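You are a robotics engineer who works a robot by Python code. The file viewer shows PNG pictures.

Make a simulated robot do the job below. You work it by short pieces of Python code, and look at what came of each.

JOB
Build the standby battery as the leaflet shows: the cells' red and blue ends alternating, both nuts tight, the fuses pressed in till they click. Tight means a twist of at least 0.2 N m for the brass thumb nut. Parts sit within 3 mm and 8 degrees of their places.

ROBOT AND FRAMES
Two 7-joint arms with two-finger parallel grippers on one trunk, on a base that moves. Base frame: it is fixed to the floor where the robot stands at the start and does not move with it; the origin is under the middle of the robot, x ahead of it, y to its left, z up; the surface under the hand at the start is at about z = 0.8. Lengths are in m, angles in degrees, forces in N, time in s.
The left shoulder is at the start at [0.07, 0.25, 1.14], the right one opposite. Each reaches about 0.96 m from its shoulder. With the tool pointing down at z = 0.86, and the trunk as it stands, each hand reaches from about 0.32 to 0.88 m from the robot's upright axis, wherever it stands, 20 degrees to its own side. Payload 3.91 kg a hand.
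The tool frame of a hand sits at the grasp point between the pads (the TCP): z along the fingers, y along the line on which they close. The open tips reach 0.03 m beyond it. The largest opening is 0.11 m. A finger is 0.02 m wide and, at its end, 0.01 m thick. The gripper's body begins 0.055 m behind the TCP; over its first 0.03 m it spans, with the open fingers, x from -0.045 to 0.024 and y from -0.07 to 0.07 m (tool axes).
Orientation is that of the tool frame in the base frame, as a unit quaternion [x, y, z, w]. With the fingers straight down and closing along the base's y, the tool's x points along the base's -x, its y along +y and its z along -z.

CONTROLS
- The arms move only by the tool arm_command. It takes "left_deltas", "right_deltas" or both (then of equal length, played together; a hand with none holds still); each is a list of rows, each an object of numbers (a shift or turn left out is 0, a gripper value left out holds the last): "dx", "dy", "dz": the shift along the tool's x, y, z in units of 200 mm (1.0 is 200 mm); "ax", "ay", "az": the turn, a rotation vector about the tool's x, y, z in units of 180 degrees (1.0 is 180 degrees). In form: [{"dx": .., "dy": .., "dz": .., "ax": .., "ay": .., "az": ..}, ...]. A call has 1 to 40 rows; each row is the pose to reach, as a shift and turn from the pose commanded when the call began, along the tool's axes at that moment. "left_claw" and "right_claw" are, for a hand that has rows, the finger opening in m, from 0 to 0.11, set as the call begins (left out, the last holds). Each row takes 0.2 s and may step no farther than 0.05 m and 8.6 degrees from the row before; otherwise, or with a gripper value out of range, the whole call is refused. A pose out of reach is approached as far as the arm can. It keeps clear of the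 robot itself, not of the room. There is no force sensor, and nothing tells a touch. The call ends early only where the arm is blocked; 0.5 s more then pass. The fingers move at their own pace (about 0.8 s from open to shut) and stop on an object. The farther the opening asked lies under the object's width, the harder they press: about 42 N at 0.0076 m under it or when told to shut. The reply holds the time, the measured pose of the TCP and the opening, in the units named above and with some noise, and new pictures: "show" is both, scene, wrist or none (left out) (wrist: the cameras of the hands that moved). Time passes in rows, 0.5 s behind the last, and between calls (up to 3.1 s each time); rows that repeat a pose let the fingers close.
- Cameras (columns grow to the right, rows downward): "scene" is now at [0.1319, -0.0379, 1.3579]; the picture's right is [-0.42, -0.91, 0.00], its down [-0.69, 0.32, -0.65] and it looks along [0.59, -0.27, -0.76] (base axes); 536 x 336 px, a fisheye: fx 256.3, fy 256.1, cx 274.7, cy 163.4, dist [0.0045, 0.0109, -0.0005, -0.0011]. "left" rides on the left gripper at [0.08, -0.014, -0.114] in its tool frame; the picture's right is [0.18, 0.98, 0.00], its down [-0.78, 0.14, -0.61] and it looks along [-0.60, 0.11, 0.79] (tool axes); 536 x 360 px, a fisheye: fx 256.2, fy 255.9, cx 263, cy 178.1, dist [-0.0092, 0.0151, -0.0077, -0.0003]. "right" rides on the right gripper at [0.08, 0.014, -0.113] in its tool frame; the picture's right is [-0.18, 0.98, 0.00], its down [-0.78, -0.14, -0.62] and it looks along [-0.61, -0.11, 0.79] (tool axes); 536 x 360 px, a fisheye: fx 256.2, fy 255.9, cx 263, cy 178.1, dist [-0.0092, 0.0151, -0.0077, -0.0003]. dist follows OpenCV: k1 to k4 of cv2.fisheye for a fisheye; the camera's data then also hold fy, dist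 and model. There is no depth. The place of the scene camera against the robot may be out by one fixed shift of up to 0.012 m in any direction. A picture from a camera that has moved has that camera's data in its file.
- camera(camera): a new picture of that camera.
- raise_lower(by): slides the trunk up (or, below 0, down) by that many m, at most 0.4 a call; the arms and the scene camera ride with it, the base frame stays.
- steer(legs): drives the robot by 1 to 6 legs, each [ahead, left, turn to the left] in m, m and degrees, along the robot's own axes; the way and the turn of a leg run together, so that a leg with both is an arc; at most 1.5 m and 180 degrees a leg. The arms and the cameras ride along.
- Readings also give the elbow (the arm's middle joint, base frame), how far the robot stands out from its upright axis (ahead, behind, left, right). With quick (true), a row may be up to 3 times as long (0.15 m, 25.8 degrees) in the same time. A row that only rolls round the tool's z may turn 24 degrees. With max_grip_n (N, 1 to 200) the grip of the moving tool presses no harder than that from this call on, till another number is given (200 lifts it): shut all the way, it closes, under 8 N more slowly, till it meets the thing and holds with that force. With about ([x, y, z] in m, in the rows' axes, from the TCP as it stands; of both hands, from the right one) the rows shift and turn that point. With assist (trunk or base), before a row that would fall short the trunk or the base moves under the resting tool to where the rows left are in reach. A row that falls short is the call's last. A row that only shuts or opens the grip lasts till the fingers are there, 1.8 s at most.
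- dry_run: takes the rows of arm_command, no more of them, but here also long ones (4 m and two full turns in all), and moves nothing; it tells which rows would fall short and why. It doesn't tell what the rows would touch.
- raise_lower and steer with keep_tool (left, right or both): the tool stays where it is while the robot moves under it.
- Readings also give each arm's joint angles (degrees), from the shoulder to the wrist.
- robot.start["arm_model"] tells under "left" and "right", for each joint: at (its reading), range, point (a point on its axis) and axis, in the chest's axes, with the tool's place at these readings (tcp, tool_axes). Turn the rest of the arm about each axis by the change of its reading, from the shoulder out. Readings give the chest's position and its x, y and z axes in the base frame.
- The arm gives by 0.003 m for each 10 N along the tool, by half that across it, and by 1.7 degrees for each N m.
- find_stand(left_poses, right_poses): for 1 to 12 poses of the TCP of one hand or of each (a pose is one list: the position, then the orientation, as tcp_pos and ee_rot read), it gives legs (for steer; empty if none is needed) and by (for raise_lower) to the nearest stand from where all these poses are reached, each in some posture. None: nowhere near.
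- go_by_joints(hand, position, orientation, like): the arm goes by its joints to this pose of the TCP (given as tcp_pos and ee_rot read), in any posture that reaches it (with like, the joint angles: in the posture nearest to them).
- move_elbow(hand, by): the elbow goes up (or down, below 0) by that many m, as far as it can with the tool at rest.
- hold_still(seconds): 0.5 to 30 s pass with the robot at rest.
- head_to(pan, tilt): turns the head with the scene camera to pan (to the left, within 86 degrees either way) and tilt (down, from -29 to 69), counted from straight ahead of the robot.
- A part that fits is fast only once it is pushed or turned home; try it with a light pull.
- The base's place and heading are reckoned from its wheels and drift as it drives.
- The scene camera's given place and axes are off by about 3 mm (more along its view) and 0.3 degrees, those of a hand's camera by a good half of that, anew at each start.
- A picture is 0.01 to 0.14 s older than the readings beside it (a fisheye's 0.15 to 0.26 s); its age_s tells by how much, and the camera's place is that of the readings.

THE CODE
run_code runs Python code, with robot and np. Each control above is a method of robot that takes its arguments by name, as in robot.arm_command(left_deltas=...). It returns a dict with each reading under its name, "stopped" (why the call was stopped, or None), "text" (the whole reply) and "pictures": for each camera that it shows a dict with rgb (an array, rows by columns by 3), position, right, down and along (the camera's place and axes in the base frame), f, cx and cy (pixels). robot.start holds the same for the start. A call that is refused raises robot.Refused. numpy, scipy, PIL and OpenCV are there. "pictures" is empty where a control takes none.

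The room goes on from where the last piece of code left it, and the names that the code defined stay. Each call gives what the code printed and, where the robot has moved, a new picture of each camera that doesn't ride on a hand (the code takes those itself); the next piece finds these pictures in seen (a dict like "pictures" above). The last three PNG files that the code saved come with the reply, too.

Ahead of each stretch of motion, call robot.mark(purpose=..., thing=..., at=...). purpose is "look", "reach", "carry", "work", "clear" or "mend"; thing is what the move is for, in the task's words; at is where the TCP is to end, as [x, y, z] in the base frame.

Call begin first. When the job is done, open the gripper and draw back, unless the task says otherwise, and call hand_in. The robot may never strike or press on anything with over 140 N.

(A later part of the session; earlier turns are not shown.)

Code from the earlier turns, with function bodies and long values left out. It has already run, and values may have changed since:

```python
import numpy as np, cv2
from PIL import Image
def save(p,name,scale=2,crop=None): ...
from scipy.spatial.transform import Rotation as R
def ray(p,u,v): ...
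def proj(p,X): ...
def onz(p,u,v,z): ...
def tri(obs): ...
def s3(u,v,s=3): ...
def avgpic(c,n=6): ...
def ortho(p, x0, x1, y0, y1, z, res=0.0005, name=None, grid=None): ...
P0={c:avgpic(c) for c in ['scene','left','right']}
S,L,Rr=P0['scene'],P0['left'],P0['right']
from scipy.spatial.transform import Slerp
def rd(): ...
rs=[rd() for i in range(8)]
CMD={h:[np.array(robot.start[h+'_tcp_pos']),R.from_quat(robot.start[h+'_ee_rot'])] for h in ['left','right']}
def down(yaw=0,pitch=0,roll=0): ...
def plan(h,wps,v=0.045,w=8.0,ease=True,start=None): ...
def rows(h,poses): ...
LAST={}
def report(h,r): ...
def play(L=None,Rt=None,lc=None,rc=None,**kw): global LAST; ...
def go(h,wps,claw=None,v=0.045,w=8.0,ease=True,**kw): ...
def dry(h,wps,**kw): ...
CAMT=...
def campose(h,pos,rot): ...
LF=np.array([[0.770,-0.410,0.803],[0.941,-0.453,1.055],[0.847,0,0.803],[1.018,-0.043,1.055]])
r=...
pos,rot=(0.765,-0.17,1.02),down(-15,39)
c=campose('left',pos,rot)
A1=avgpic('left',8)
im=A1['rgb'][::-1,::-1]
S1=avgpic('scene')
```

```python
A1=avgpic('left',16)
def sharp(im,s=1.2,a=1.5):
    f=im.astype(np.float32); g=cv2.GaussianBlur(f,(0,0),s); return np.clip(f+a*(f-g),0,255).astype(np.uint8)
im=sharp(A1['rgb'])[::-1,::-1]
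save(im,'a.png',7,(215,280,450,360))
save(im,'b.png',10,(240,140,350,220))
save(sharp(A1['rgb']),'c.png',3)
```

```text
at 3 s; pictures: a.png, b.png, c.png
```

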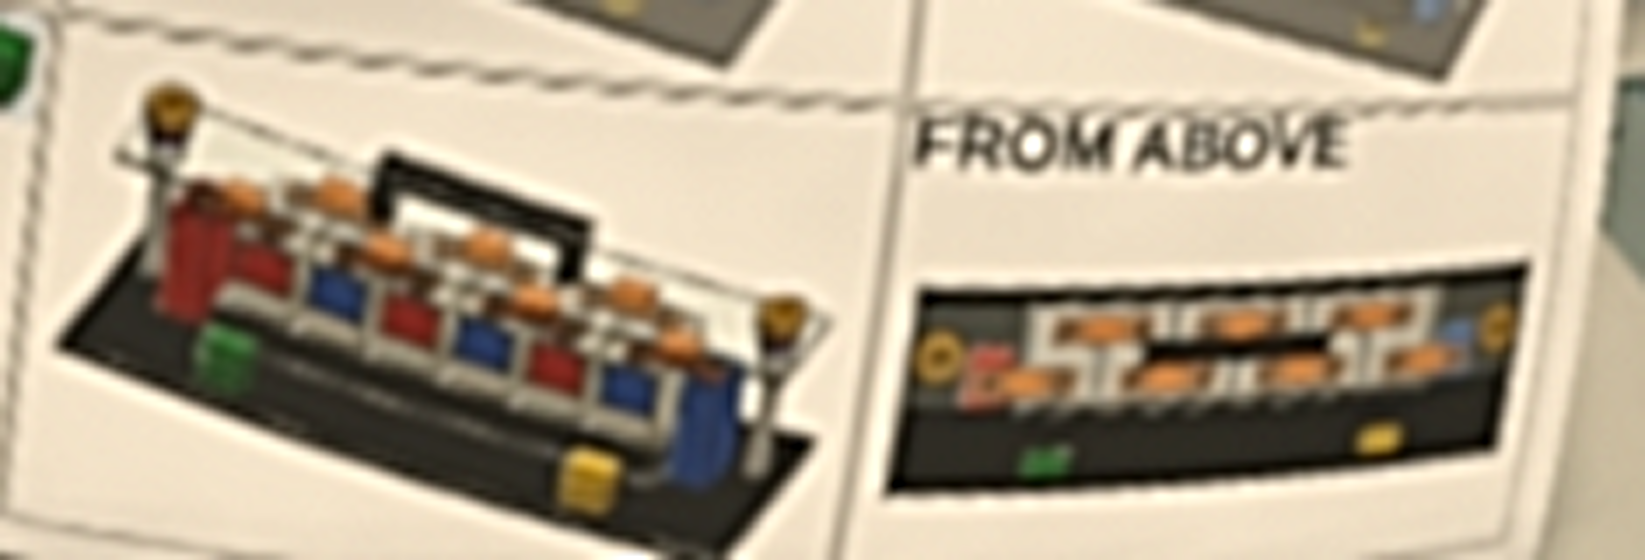

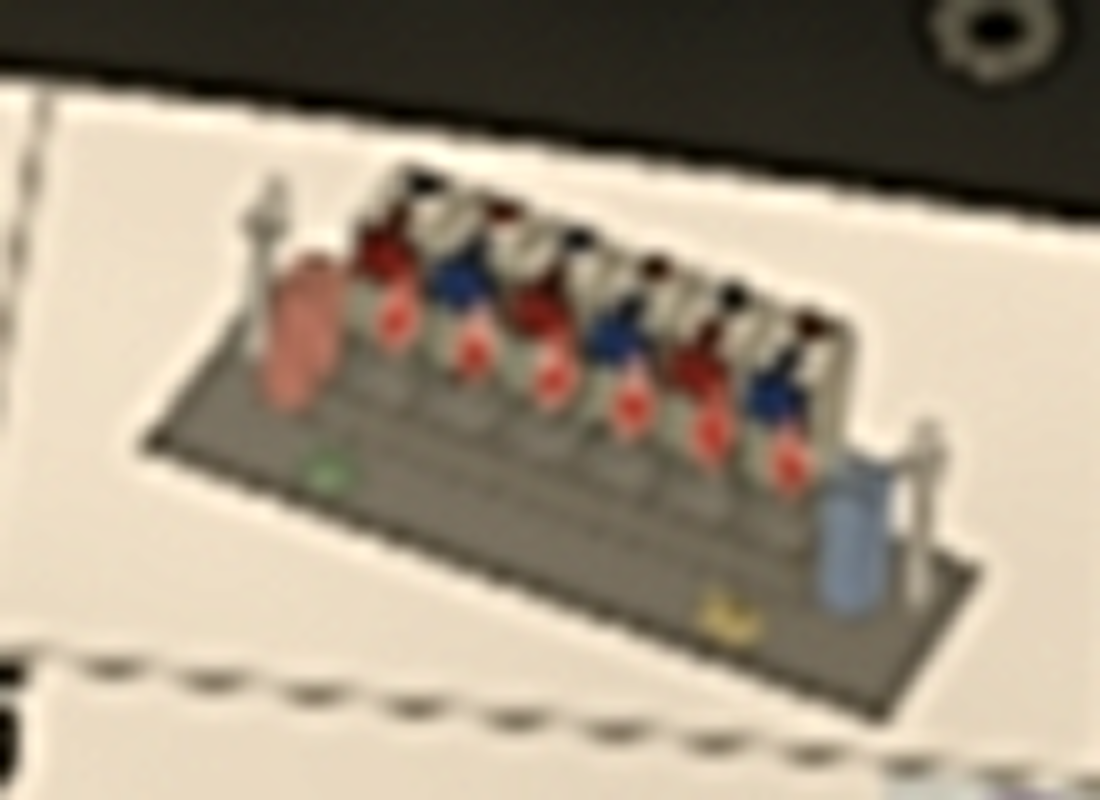

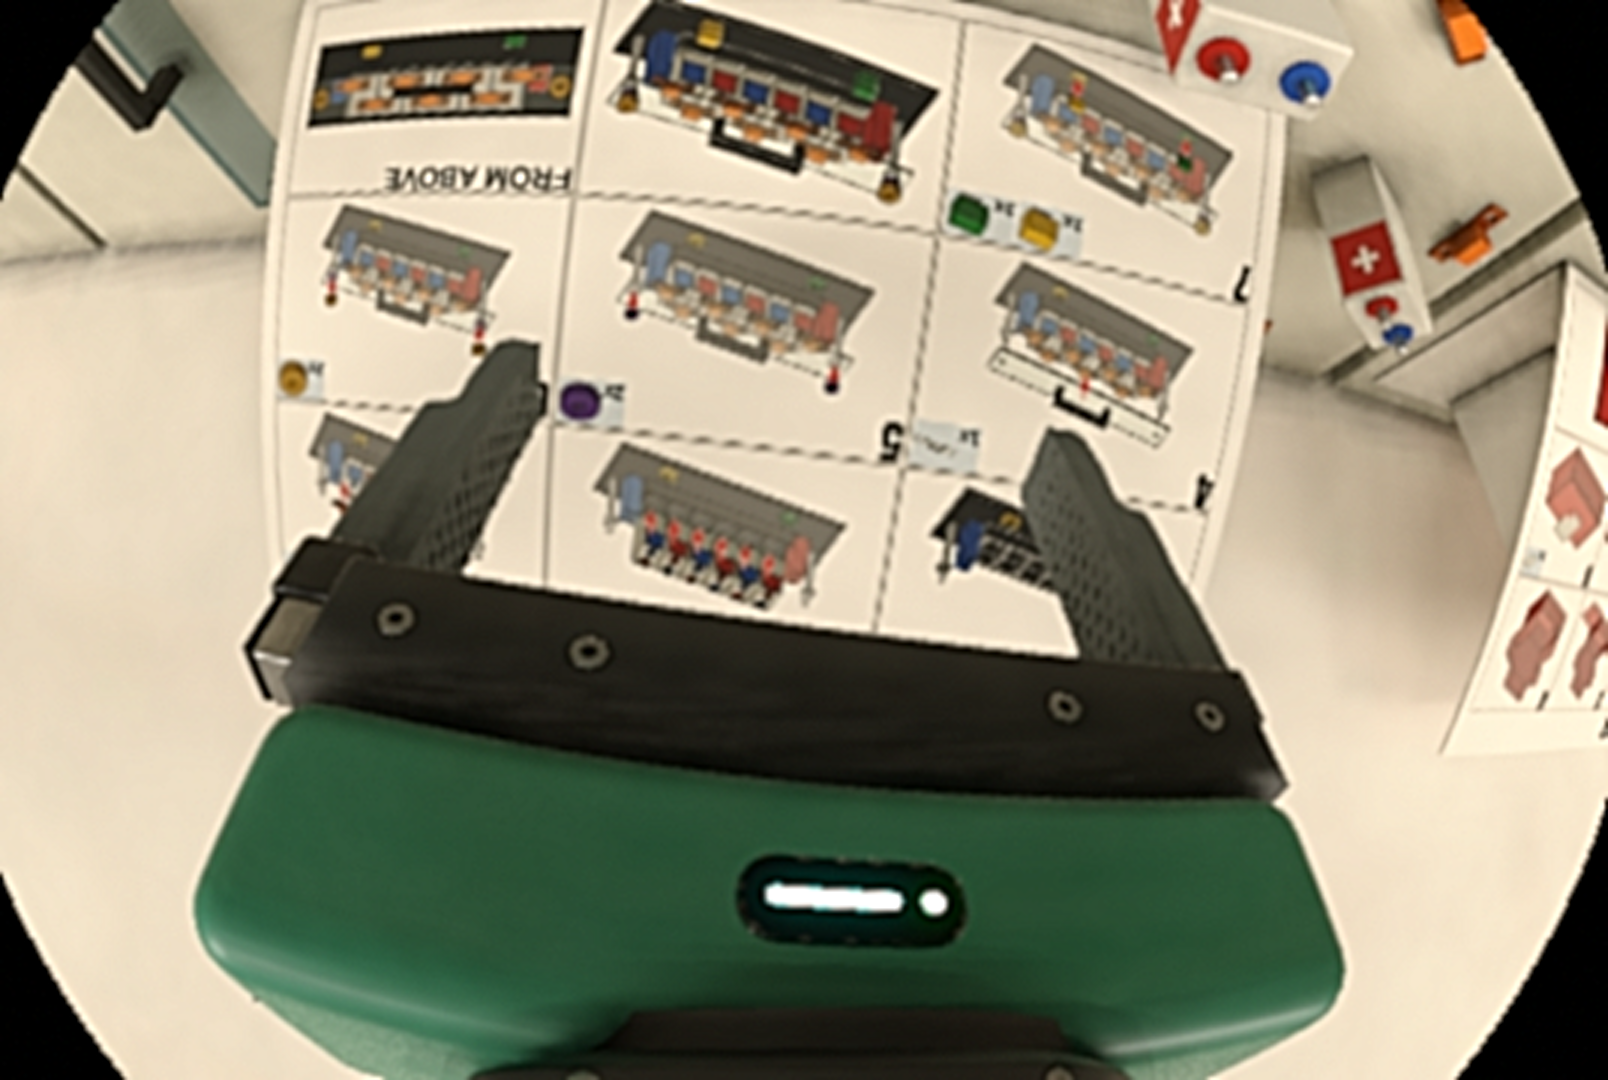

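```python
def zoom(p,box,name,s=None,gam=1.0,pts=None,sh=True,step=10):
    x0,y0,x1,y1=[int(b) for b in box]
    H,W=p['rgb'].shape[:2]; x0=max(x0,0);y0=max(y0,0);x1=min(x1,W);y1=min(y1,H)
    if s is None: s=int(min(1500/(x1-x0),1100/(y1-y0)))
    im=sharp(p['rgb'],1.2,1.0) if sh else p['rgb']
    im=(255*(im[y0:y1,x0:x1]/255.)**gam).astype(np.uint8)
    im=cv2.resize(im,None,fx=s,fy=s,interpolation=cv2.INTER_CUBIC)
    for x in range((x0//step+1)*step,x1,step):
        c=int((x-x0+.5)*s); cv2.line(im,(c,0),(c,8),(255,0,255),1); cv2.putText(im,str(x),(c-12,20),0,0.4,(255,0,255),1)
    for y in range((y0//step+1)*step,y1,step):
        c=int((y-y0+.5)*s); cv2.line(im,(0,c),(8,c),(255,0,255),1); cv2.putText(im,str(y),(10,c+4),0,0.4,(255,0,255),1)
    if pts is not None:
        for item in pts:
            item=np.array(item,float)
            uv=proj(p,item)
            q=((uv-[x0,y0]+.5)*s*16).astype(int)
            if item.ndim==1: cv2.circle(im,tuple(int(t) for t in q),40,(0,255,0),1,cv2.LINE_AA,4)
            else: cv2.polylines(im,[q.reshape(-1,1,2).astype(np.int32)],False,(0,255,0),1,cv2.LINE_AA,4)
    if name: Image.fromarray(im).save(name)
    print(name,'origin',x0,y0,'scale',s)
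    return im
def zp(x0,y0,s): return lambda u,v:(x0+(u+.5)/s-.5,y0+(v+.5)/s-.5)
zoom(L,(130,40,380,180),'a.png',6,0.6)
zoom(S1,(110,125,280,220),'b.png',9,0.6)
zoom(Rr,(385,100,536,200),'c.png',10,0.6)
```

```text
a.png origin 130 40 scale 6
b.png origin 110 125 scale 9
c.png origin 385 100 scale 10
at 3 s; pictures: a.png, b.png, c.png
```

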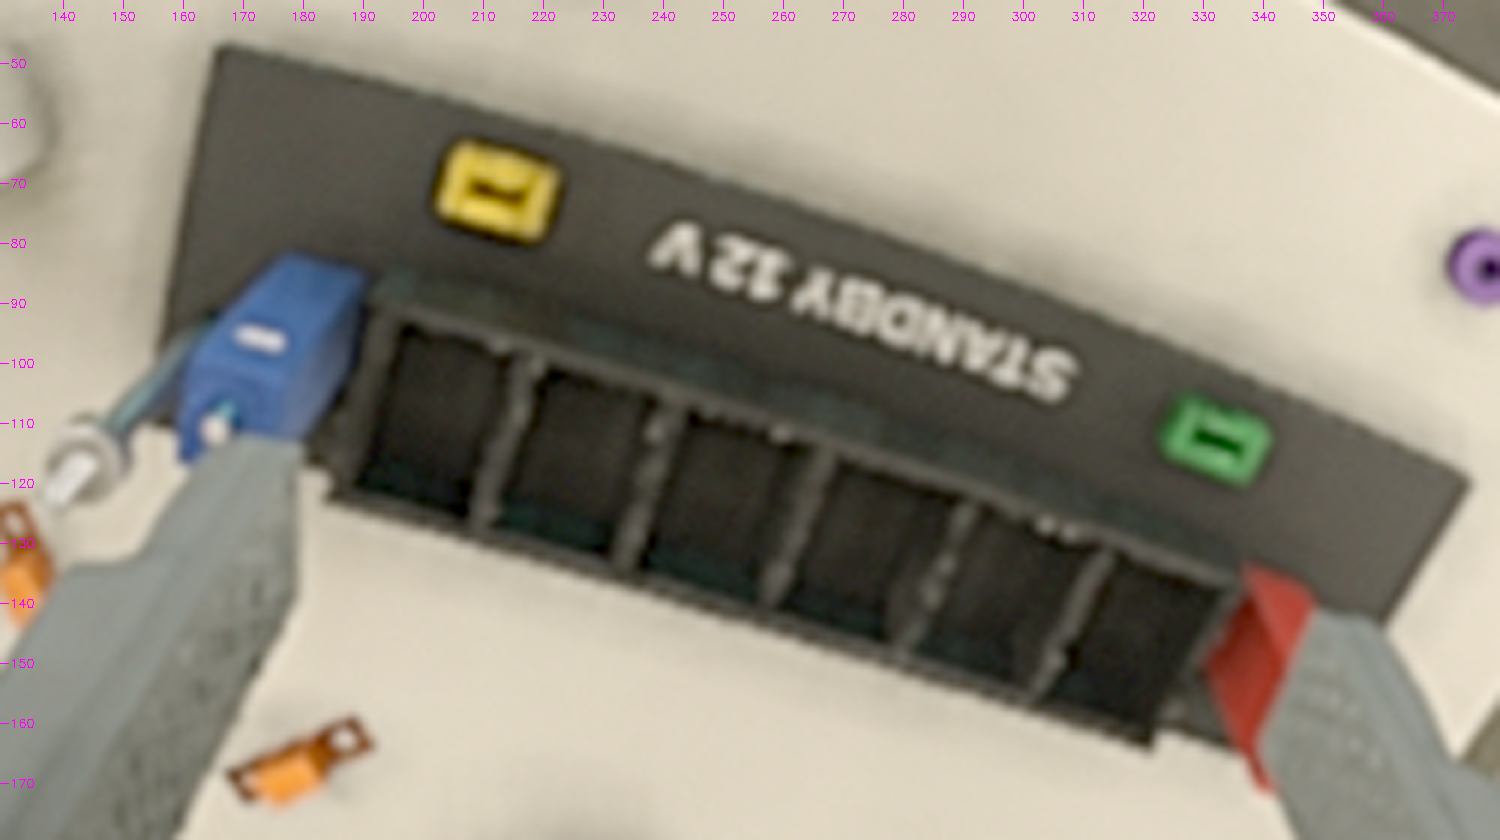

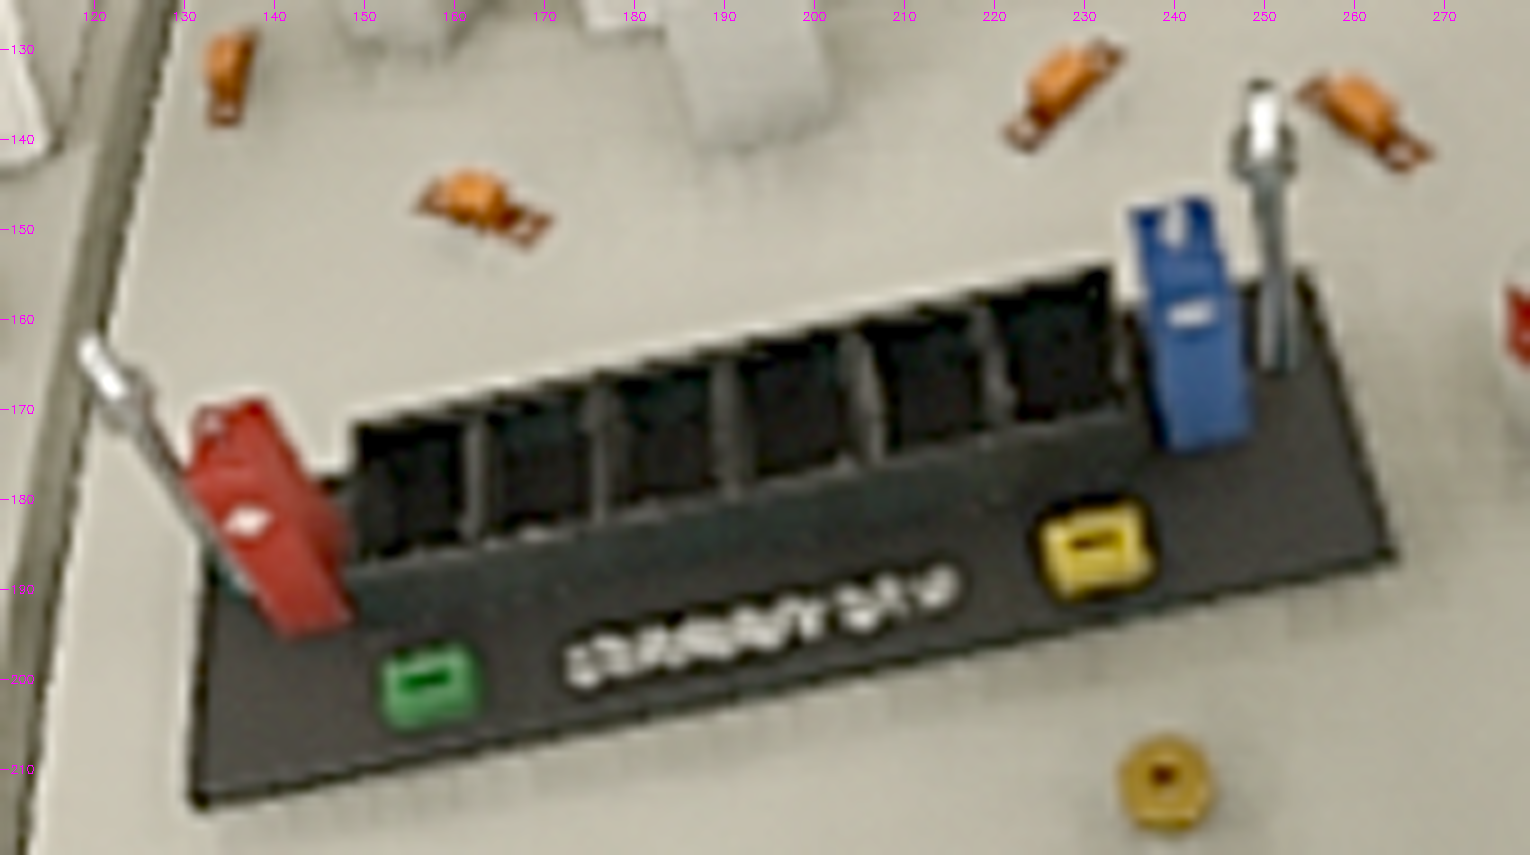

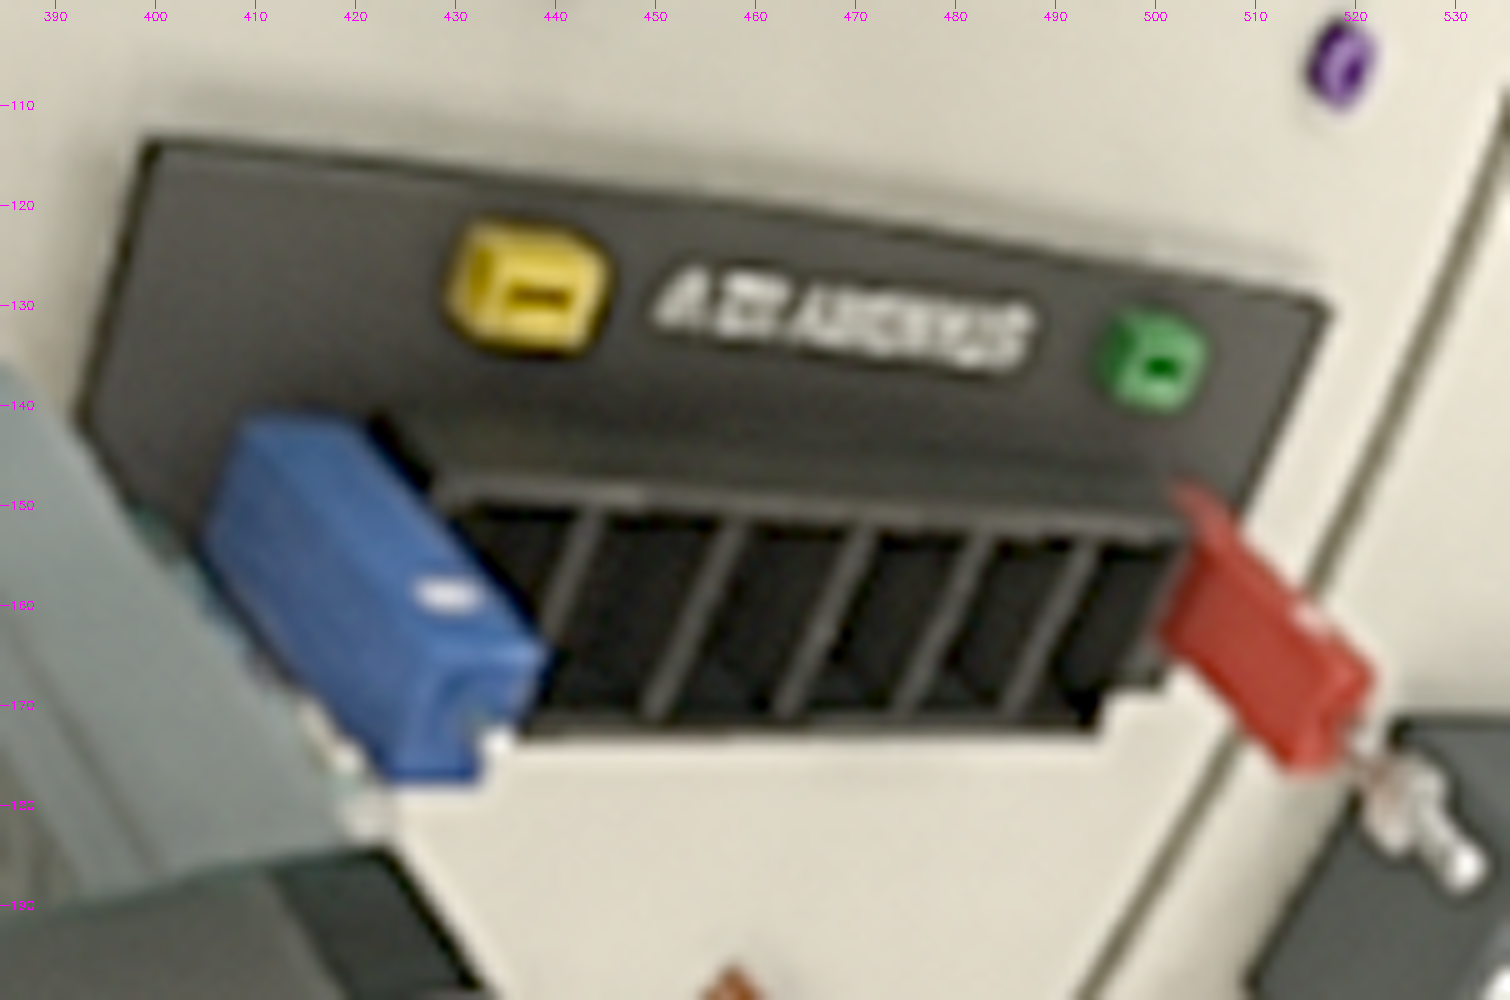

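```python
a=zp(130,40,6); b=zp(110,125,9); c=zp(385,100,10)
F={}
for n,o in dict(
 ysl=[(L,*a(498,193)),(S1,*b(1096,543)),(Rr,*c(540,297))],
 gsl=[(L,*a(1216,441)),(S1,*b(426,681)),(Rr,*c(1161,367))],
 bstud=[(L,*a(214,430)),(S1,*b(1176,212)),(Rr,*c(497,742))],
 bpost=[(L,*a(56,494)),(S1,*b(1262,95))],
 bcollar=[(L,*a(87,460)),(S1,*b(1263,150))],
 rpost=[(S1,*b(92,350)),(Rr,*c(1464,866))],
 rcollar=[(S1,*b(122,398)),(Rr,*c(1405,800))],
 minus=[(L,*a(260,339)),(S1,*b(1190,314)),(Rr,*c(447,595))],
 rackBR=[(L,*a(327,499)),(S1,*b(1112,264))],
 rackBL=[(L,*a(1152,750)),(S1,*b(352,424)),(Rr,*c(1098,740))],
 d5f=[(L,*a(532,352)),(S1,*b(1000,425)),(Rr,*c(597,497))],
 d3f=[(L,*a(826,446)),(S1,*b(735,485)),(Rr,*c(868,515))],
 d1f=[(L,*a(1110,548)),(S1,*b(474,545)),(Rr,*c(1092,528))],
 d5b=[(L,*a(478,535)),(S1,*b(980,295)),(Rr,*c(650,722))],
 d3b=[(L,*a(770,620)),(S1,*b(720,355)),(Rr,*c(897,722))],
 FR=[(L,*a(218,45)),(S1,*b(1399,556)),(Rr,*c(143,138))],
 FL=[(L,*a(1474,480)),(S1,*b(192,803)),(Rr,*c(1335,305))],
 ).items():
    X,e=tri(o); F[n]=X; print(n,X.round(4),[x.tolist() for x in e])
zoom(S1,(265,135,440,200),'a.png',9)
zoom(Rr,(80,55,350,180),'b.png',6)
zoom(L,(0,0,160,160),'c.png',7)
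```

```text
ysl [ 0.5258 -0.0957  0.8217] [[-1.0, 0.5], [-0.5, -0.1], [0.0, -0.9]]
gsl [0.5601 0.1032 0.8195] [[0.6, 1.1], [0.6, 0.0], [0.1, -0.5]]
bstud [ 0.5647 -0.1432  0.8975] [[-1.4, 0.7], [-0.4, 0.9], [0.2, 0.5]]
bpost [ 0.5713 -0.1721  0.924 ] [[-2.5, 1.1], [-0.9, 1.1]]
bcollar [ 0.5722 -0.172   0.9036] [[-1.5, 0.6], [-0.5, 0.7]]
rpost [0.634  0.1638 0.9198] [[0.0, 0.1], [0.0, 0.2]]
rcollar [0.6353 0.1648 0.8961] [[0.1, 0.4], [0.1, 0.5]]
minus [ 0.5532 -0.1407  0.8702] [[-0.9, 0.7], [-0.2, 0.3], [0.1, -0.4]]
rackBR [ 0.6074 -0.131   0.8413] [[-1.1, 0.2], [-0.5, 0.4]]
rackBL [0.6532 0.1096 0.8349] [[0.1, 1.5], [0.6, 0.4], [0.3, -0.4]]
d5f [ 0.5632 -0.0815  0.8365] [[-1.6, 1.4], [-0.1, 1.0], [0.5, -0.0]]
d3f [ 0.5765 -0.0033  0.836 ] [[-0.6, 1.2], [0.3, 0.5], [0.4, -0.3]]
d1f [0.5912 0.078  0.8334] [[0.1, 0.8], [0.3, 0.2], [0.2, -0.2]]
d5b [ 0.5915 -0.0856  0.8699] [[-0.9, -3.1], [-1.6, -0.8], [-0.8, 0.5]]
d3b [ 0.6058 -0.0105  0.8664] [[0.5, -2.4], [-0.7, -1.2], [-0.6, 0.2]]
FR [ 0.4964 -0.177   0.8048] [[-1.0, 0.2], [-0.6, 0.1], [-0.2, -0.6]]
FL [0.5573 0.1896 0.8061] [[0.2, 0.8], [0.3, -0.1], [0.1, -0.5]]
a.png origin 265 135 scale 9
b.png origin 80 55 scale 6
c.png origin 0 0 scale 7
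at 3 s; pictures: a.png, b.png, c.png
```

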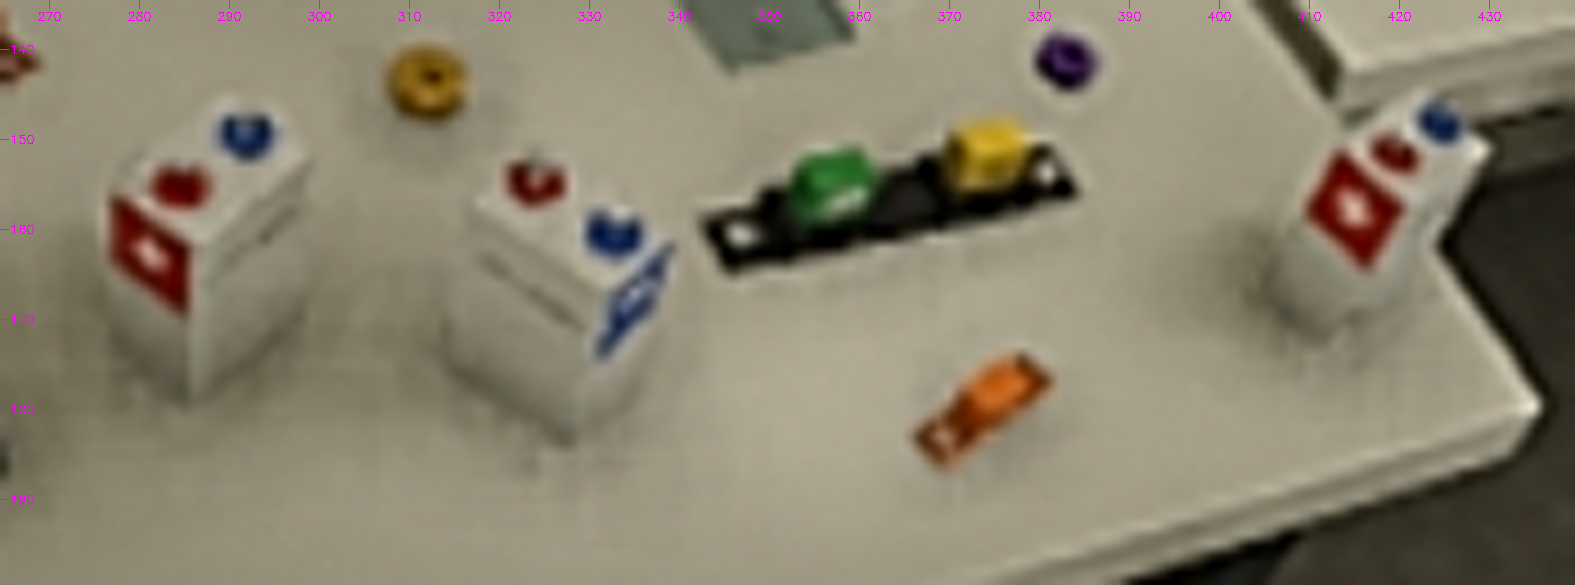

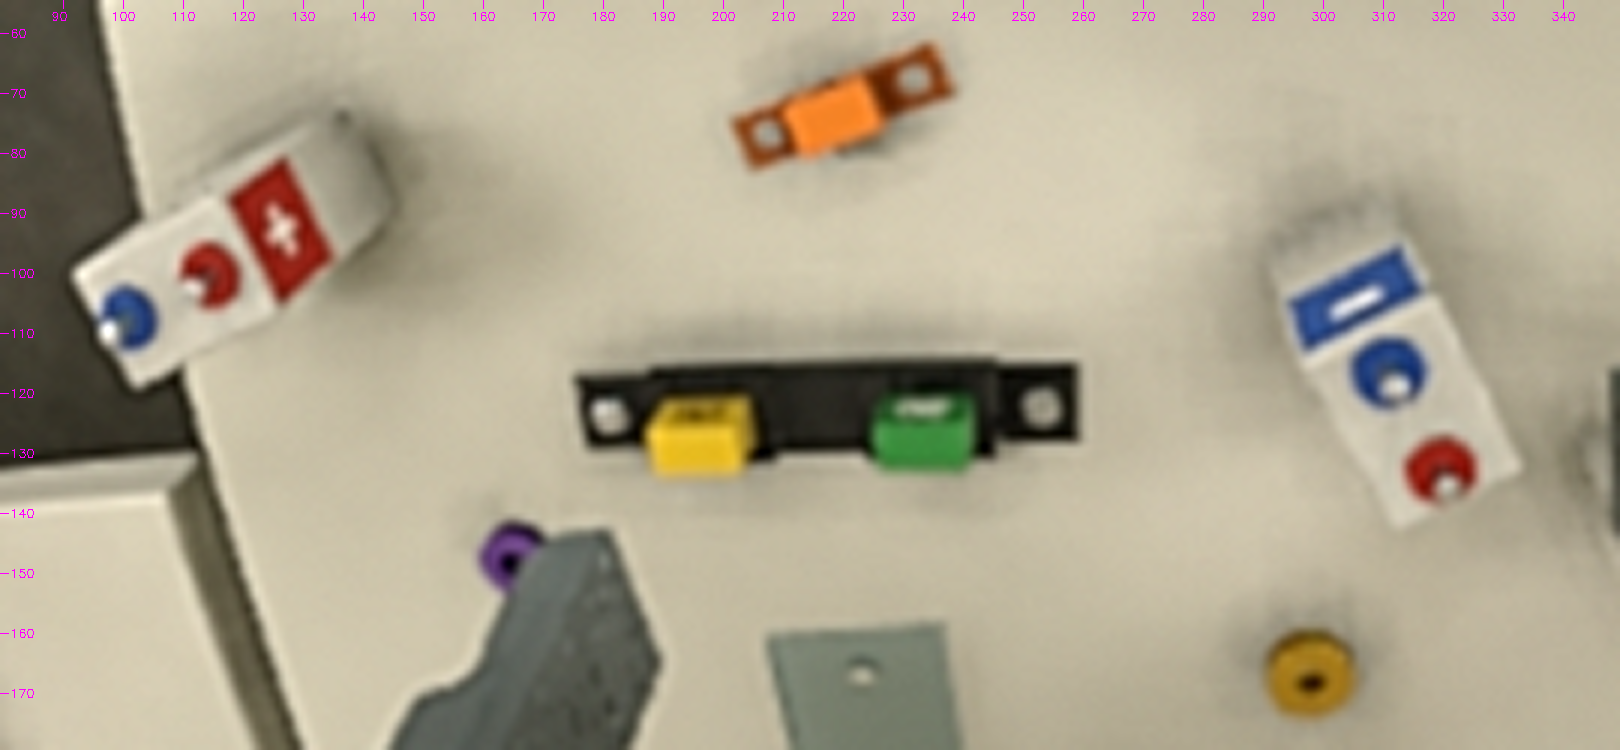

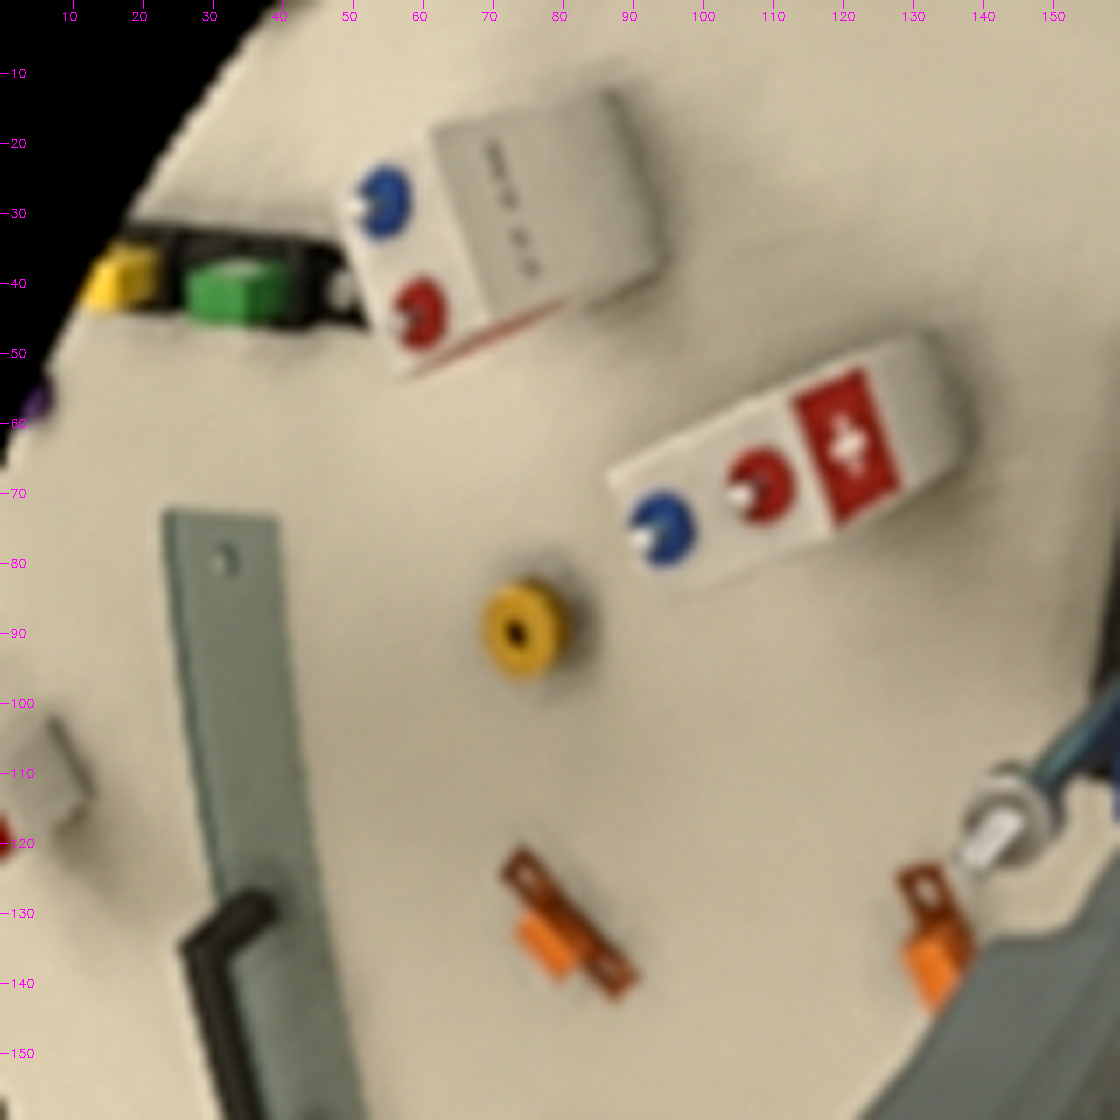

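```python
a=zp(265,135,9); b=zp(80,55,6); c=zp(0,0,7)
for n,o in dict(
 A_red=[(S1,*a(181,187)),(L,*c(761,485))],A_blue=[(S1,*a(247,135)),(L,*c(662,528))],
 B_red=[(S1,*a(535,183)),(L,*c(419,314)),(Rr,*b(1441,470))],B_blue=[(S1,*a(614,234)),(L,*c(383,202)),(Rr,*b(1389,372))],
 B_redtip=[(L,*c(396,319)),(Rr,*b(1446,486))],B_bluetip=[(L,*c(357,207)),(Rr,*b(1395,384))],
 C_red=[(S1,*a(1394,154)),(Rr,*b(210,274))],C_blue=[(S1,*a(1439,122)),(Rr,*b(127,317))],
 yfuse=[(S1,*a(992,138)),(L,*c(102,292)),(Rr,*b(696,455))],gfuse=[(S1,*a(838,167)),(L,*c(215,302)),(Rr,*b(925,448))],
 nut2=[(S1,*a(432,76)),(L,*c(516,632)),(Rr,*b(1311,682))],
 hole=[(L,*c(225,559)),(Rr,*b(862,670))],
 ).items():
    X,e=tri(o); F[n]=X; print(n,X.round(4),[x.tolist() for x in e])
zt=F['B_red'][2]-0.001
for uv in [(1305,358),(1440,293),(1524,466),(1398,528)]: print(onz(Rr,*b(*uv),zt).round(4))
for uv in [(70,270),(135,390),(272,320),(220,193)]: print(onz(Rr,*b(*uv),zt).round(4))
print('link'); 
for uv in [(732,122),(935,42),(955,93),(755,170),(768,133),(913,78)]: print(onz(Rr,*b(*uv),0.802).round(4))
zoom(S1,(125,90,220,160),'a.png',14)
zoom(A1,(370,0,536,130),'b.png',8)
```

```text
A_red [ 0.5179 -0.2436  0.8714] [[-0.5, 0.8], [-1.5, 0.7]]
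A_blue [ 0.5276 -0.2699  0.8717] [[-0.5, 0.8], [-1.4, 0.8]]
B_red [ 0.4757 -0.3328  0.8763] [[-1.4, 0.2], [-1.7, 0.3], [-1.0, -1.1]]
B_blue [ 0.4497 -0.3426  0.8764] [[-1.5, 0.3], [-1.8, 0.4], [-1.2, -1.2]]
B_redtip [ 0.4763 -0.3313  0.8828] [[-0.4, 1.0], [0.2, -1.2]]
B_bluetip [ 0.4501 -0.3408  0.8835] [[-0.3, 0.7], [0.2, -0.9]]
C_red [ 0.3651 -0.5905  0.8869] [[-1.4, -0.4], [-2.6, -1.7]]
C_blue [ 0.3681 -0.6184  0.8865] [[-1.4, -0.3], [-2.6, -1.5]]
yfuse [ 0.4647 -0.5171  0.8242] [[-2.0, 0.5], [-1.6, 0.3], [-2.0, -1.0]]
gfuse [ 0.4727 -0.455   0.8304] [[-1.6, 0.3], [-1.4, 0.1], [-1.5, -0.8]]
nut2 [ 0.5749 -0.365   0.8144] [[-1.1, 0.4], [-1.4, 0.4], [-0.6, -0.7]]
hole [ 0.5574 -0.4961  0.7997] [[-0.2, 0.5], [0.1, -0.6]]
[ 0.4462 -0.3588  0.8753]
[ 0.4353 -0.3285  0.8753]
[ 0.4799 -0.3122  0.8753]
[ 0.4917 -0.3423  0.8753]
[ 0.3576 -0.635   0.8753]
[ 0.3921 -0.6316  0.8753]
[ 0.3864 -0.5847  0.8753]
[ 0.3537 -0.5849  0.8753]
link
[ 0.3873 -0.4858  0.802 ]
[ 0.3786 -0.4314  0.802 ]
[ 0.3925 -0.4295  0.802 ]
[ 0.4012 -0.4834  0.802 ]
[ 0.3924 -0.4776  0.802 ]
[ 0.3865 -0.4387  0.802 ]
a.png origin 125 90 scale 14
b.png origin 370 0 scale 8
at 3 s; pictures: a.png, b.png
```

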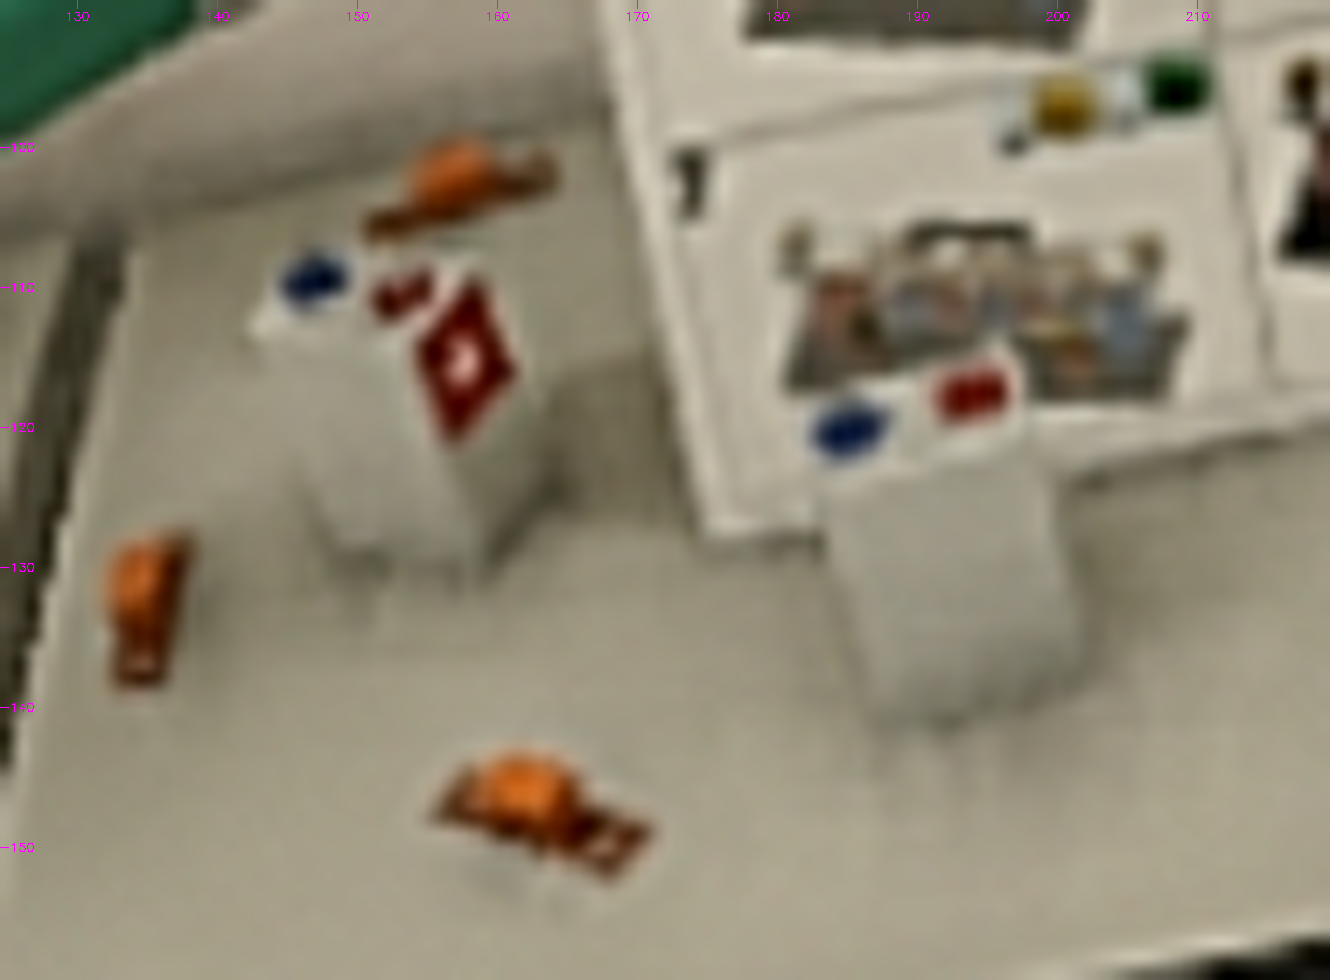

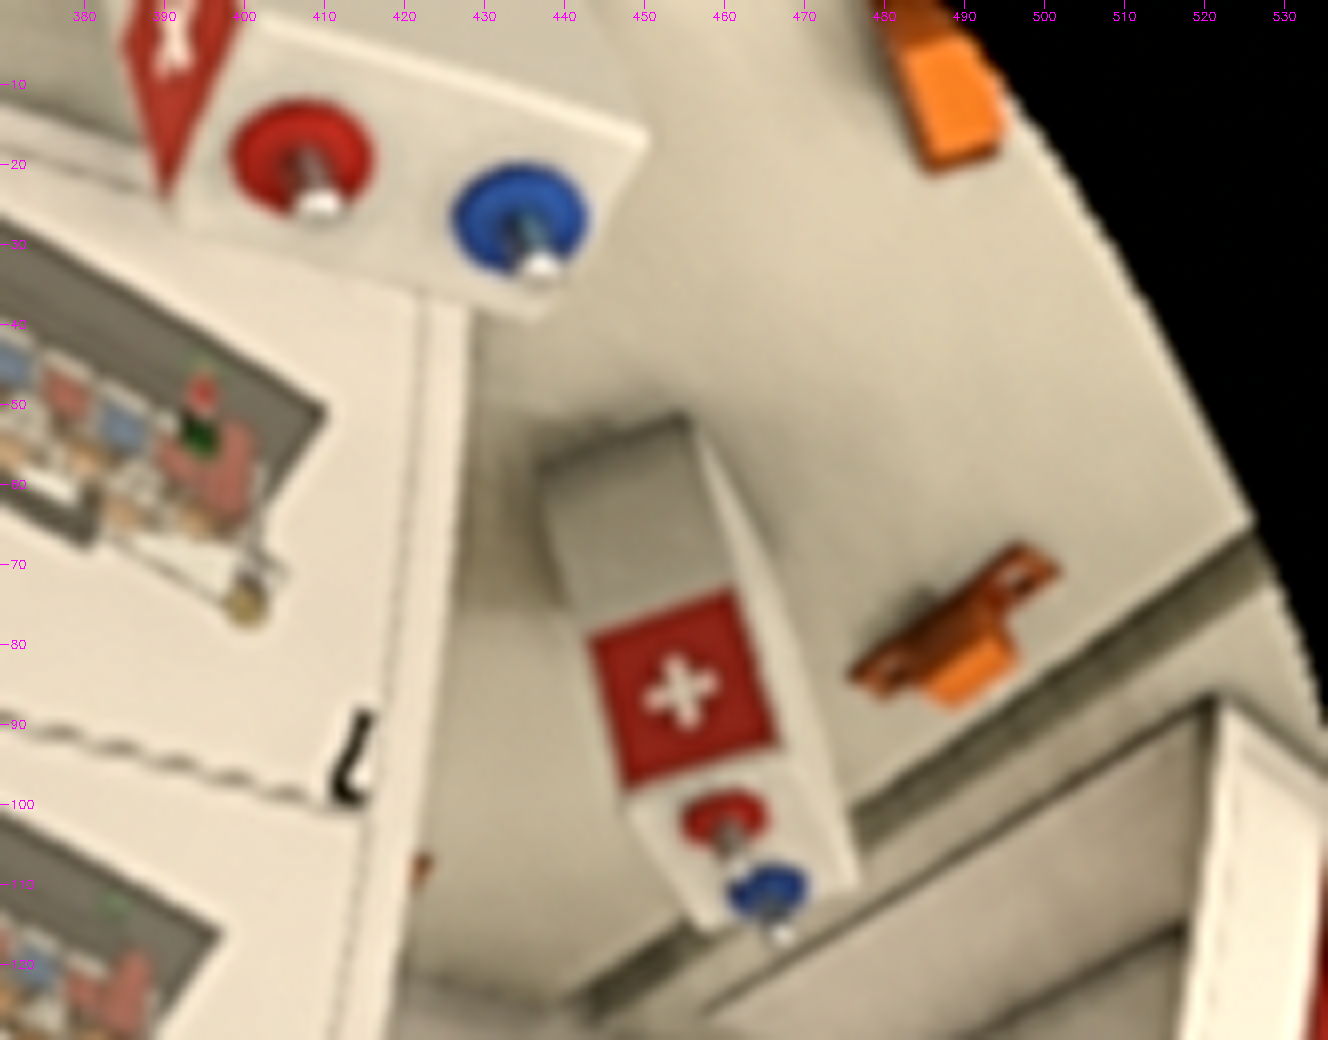

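```python
a=zp(125,90,14); b=zp(370,0,8)
for n,o in dict(
 D_red=[(S1,*a(973,395)),(A1,*b(301,159))],D_blue=[(S1,*a(851,430)),(A1,*b(520,219))],
 E_red=[(S1,*a(402,297)),(A1,*b(725,820))],E_blue=[(S1,*a(313,280)),(A1,*b(768,890))],
 E_corner=[(S1,*a(487,570)),(A1,*b(688,415))],
 lk_top=[(S1,*a(135,575)),(A1,*b(968,675))],
 lk_hole=[(S1,*a(142,663)),(A1,*b(1020,573))],
 ).items():
    X,e=tri(o); F[n]=X; print(n,X.round(4),[x.tolist() for x in e])
for uv in [(378,228),(545,172)]: print(onz(S1,*a(*uv),0.801))
zt=F['D_red'][2]-0.001
for uv in [(250,15),(650,135),(538,320),(165,212)]: print(onz(A1,*b(*uv),zt).round(4))
print(tri([(A1,*b(320,203)),(S1,*a(965,365))]))
print(LAST['text'])
```

```text
D_red [ 0.7639 -0.0632  0.8814] [[0.2, 0.1], [0.3, 0.6]]
D_blue [ 0.7653 -0.0356  0.8811] [[0.2, 0.2], [0.4, 0.9]]
E_red [0.877  0.0604 0.8772] [[0.2, 0.5], [-0.0, 1.4]]
E_blue [0.8951 0.0821 0.8776] [[0.3, 0.7], [-0.1, 1.9]]
E_corner [0.8561 0.0622 0.8061] [[0.4, 0.4], [0.4, 1.5]]
lk_top [0.8917 0.1535 0.8153] [[0.3, 0.5], [0.1, 1.2]]
lk_hole [0.8694 0.1562 0.8046] [[0.3, 0.5], [0.2, 1.4]]
[1.03799571 0.08139539 0.801     ]
[1.0379178  0.03015912 0.801     ]
[ 0.7466 -0.0742  0.8804]
[ 0.7482 -0.0266  0.8804]
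[ 0.7791 -0.0274  0.8804]
[ 0.7755 -0.0757  0.8804]
(array([ 0.76278849, -0.06330571,  0.89034349]), [array([0.5, 1. ]), array([0.2, 0.2])])
time_s: 2.9
left_tcp_pos: [0.7638, -0.1693, 1.0206]
left_ee_rot: [0.12, 0.936, -0.043, 0.329]
left_width: 0.1101
left_joint angles: [94.4, -5.9, -92.3, 58.4, -116.5, 65.8, -123.4]
left_elbow: [0.4657, 0.1886, 1.1699]
right_tcp_pos: [0.3897, -0.3933, 1.0618]
right_ee_rot: [-0.001, 1.0, 0.001, -0.001]
right_width: 0.1099
right_joint angles: [52.3, 76.9, -26.7, 129.9, -78.9, 115.2, -129.1]
right_elbow: [0.1595, -0.6407, 1.0942]
left joints allow a turn about the tool's z of: [50.0, -320.0]
trunk travel left (down, up): [-0.575, 0.365]
robot x, y, heading: [-0.0008, 0.0013, -0.1]
stands out: [0.804, 0.29, 0.313, 0.722]
chest position: [0.0034, -0.0018, 1.1393]
chest axes: [[1.0, 0.0, -0.0037], [0.0, 1.0, 0.0021], [0.0037, -0.0021, 1.0]]
head pan, tilt: [-24.8, 49.5]
at 3 s; pictures: none, as the robot has not moved
```

```python
a=zp(125,90,14)
for uv in [(140,225),(400,165),(590,125)]: print('wall',onz(S1,*a(*uv),0.80).round(3))
for uv in [(345,762),(800,660),(1303,540),(1060,220),(930,232)]: print('edge',onz(S1,*s3(*uv),0.80).round(3))
for uv in [(553,900),(603,893),(1062,778),(1073,693)]: print('legs',onz(S1,*s3(*uv),0.0).round(3))
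for uv in [(760,950),(830,933),(680,1000)]: print('base rim',onz(S1,*s3(*uv),0.25).round(3))
def pose(p,r): return [float(x) for x in p]+[float(x) for x in r.as_quat()]
lp=[pose((1.038,0.056,0.83),down(90)),pose((0.886,0.071,0.87),down(-40)),pose((0.765,-0.05,0.87),down(-3)),pose((0.89,0.155,0.83),down(90)),
    pose((0.61,0.12,0.92),down(80)),pose((0.59,-0.06,0.92),down(80)),pose((0.496,0.172,0.83),down(30)),pose((0.635,0.165,0.95),down(0)),pose((0.56,0.103,0.86),down(80))]
rp=[pose((0.523,-0.257,0.87),down(-160)),pose((0.463,-0.338,0.87),down(-70)),pose((0.367,-0.605,0.87),down(-174)),pose((0.73,-0.52,0.86),down(0)),
    pose((0.62,0.09,0.92),down(-100)),pose((0.58,-0.11,0.92),down(-100)),pose((0.451,-0.088,0.83),down(-30)),pose((0.39,-0.46,0.83),down(-90)),pose((0.49,-0.59,0.83),down(-60))]
print(robot.find_stand(left_poses=lp,right_poses=rp)['text'])
print(robot.find_stand(left_poses=lp[:1])['text'])
print(robot.find_stand(left_poses=lp[1:],right_poses=rp)['text'])
```

```text
wall [1.086 0.156 0.8  ]
wall [1.069 0.073 0.8  ]
wall [1.057 0.015 0.8  ]
edge [0.459 0.256 0.8  ]
edge [ 0.406 -0.143  0.8  ]
edge [ 0.294 -0.655  0.8  ]
edge [ 0.899 -0.784  0.8  ]
edge [ 0.935 -0.574  0.8  ]
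legs [0.521 0.31  0.   ]
legs [0.503 0.218 0.   ]
legs [ 0.352 -0.628  0.   ]
legs [ 0.492 -0.747  0.   ]
base rim [ 0.276 -0.007  0.25 ]
base rim [ 0.26  -0.105  0.25 ]
base rim [0.251 0.122 0.25 ]
legs: [[0.375, -0.15, 0.0]]
by: 0.2
legs: [[0.375, -0.075, 0.0]]
by: 0.0
legs: [[0.3, -0.075, 0.0]]
by: 0.2
at 3 s; pictures: scene
```

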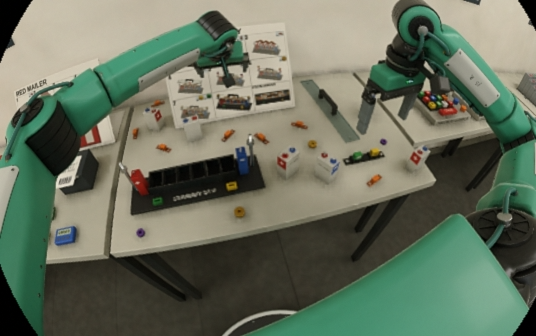

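```python
print(proj(A1,[1.038,0.081,0.801]))
a=zp(125,90,14)
print(tri([(A1,422,108.5),(S1,*a(365,228))]))
Rr2=avgpic('right',8)
zoom(A1,(400,70,536,260),'a.png',5)
zoom(Rr2,(400,180,536,360),'b.png',6)
zoom(S1,(90,60,440,150),'c.png',4)
```

```text
[418.53904726 111.88428606]
(array([1.02790241, 0.08355492, 0.80350657]), [array([-0.1,  2.3]), array([0.4, 1. ])])
a.png origin 400 70 scale 5
b.png origin 400 180 scale 6
c.png origin 90 60 scale 4
at 3 s; pictures: a.png, b.png, c.png
```

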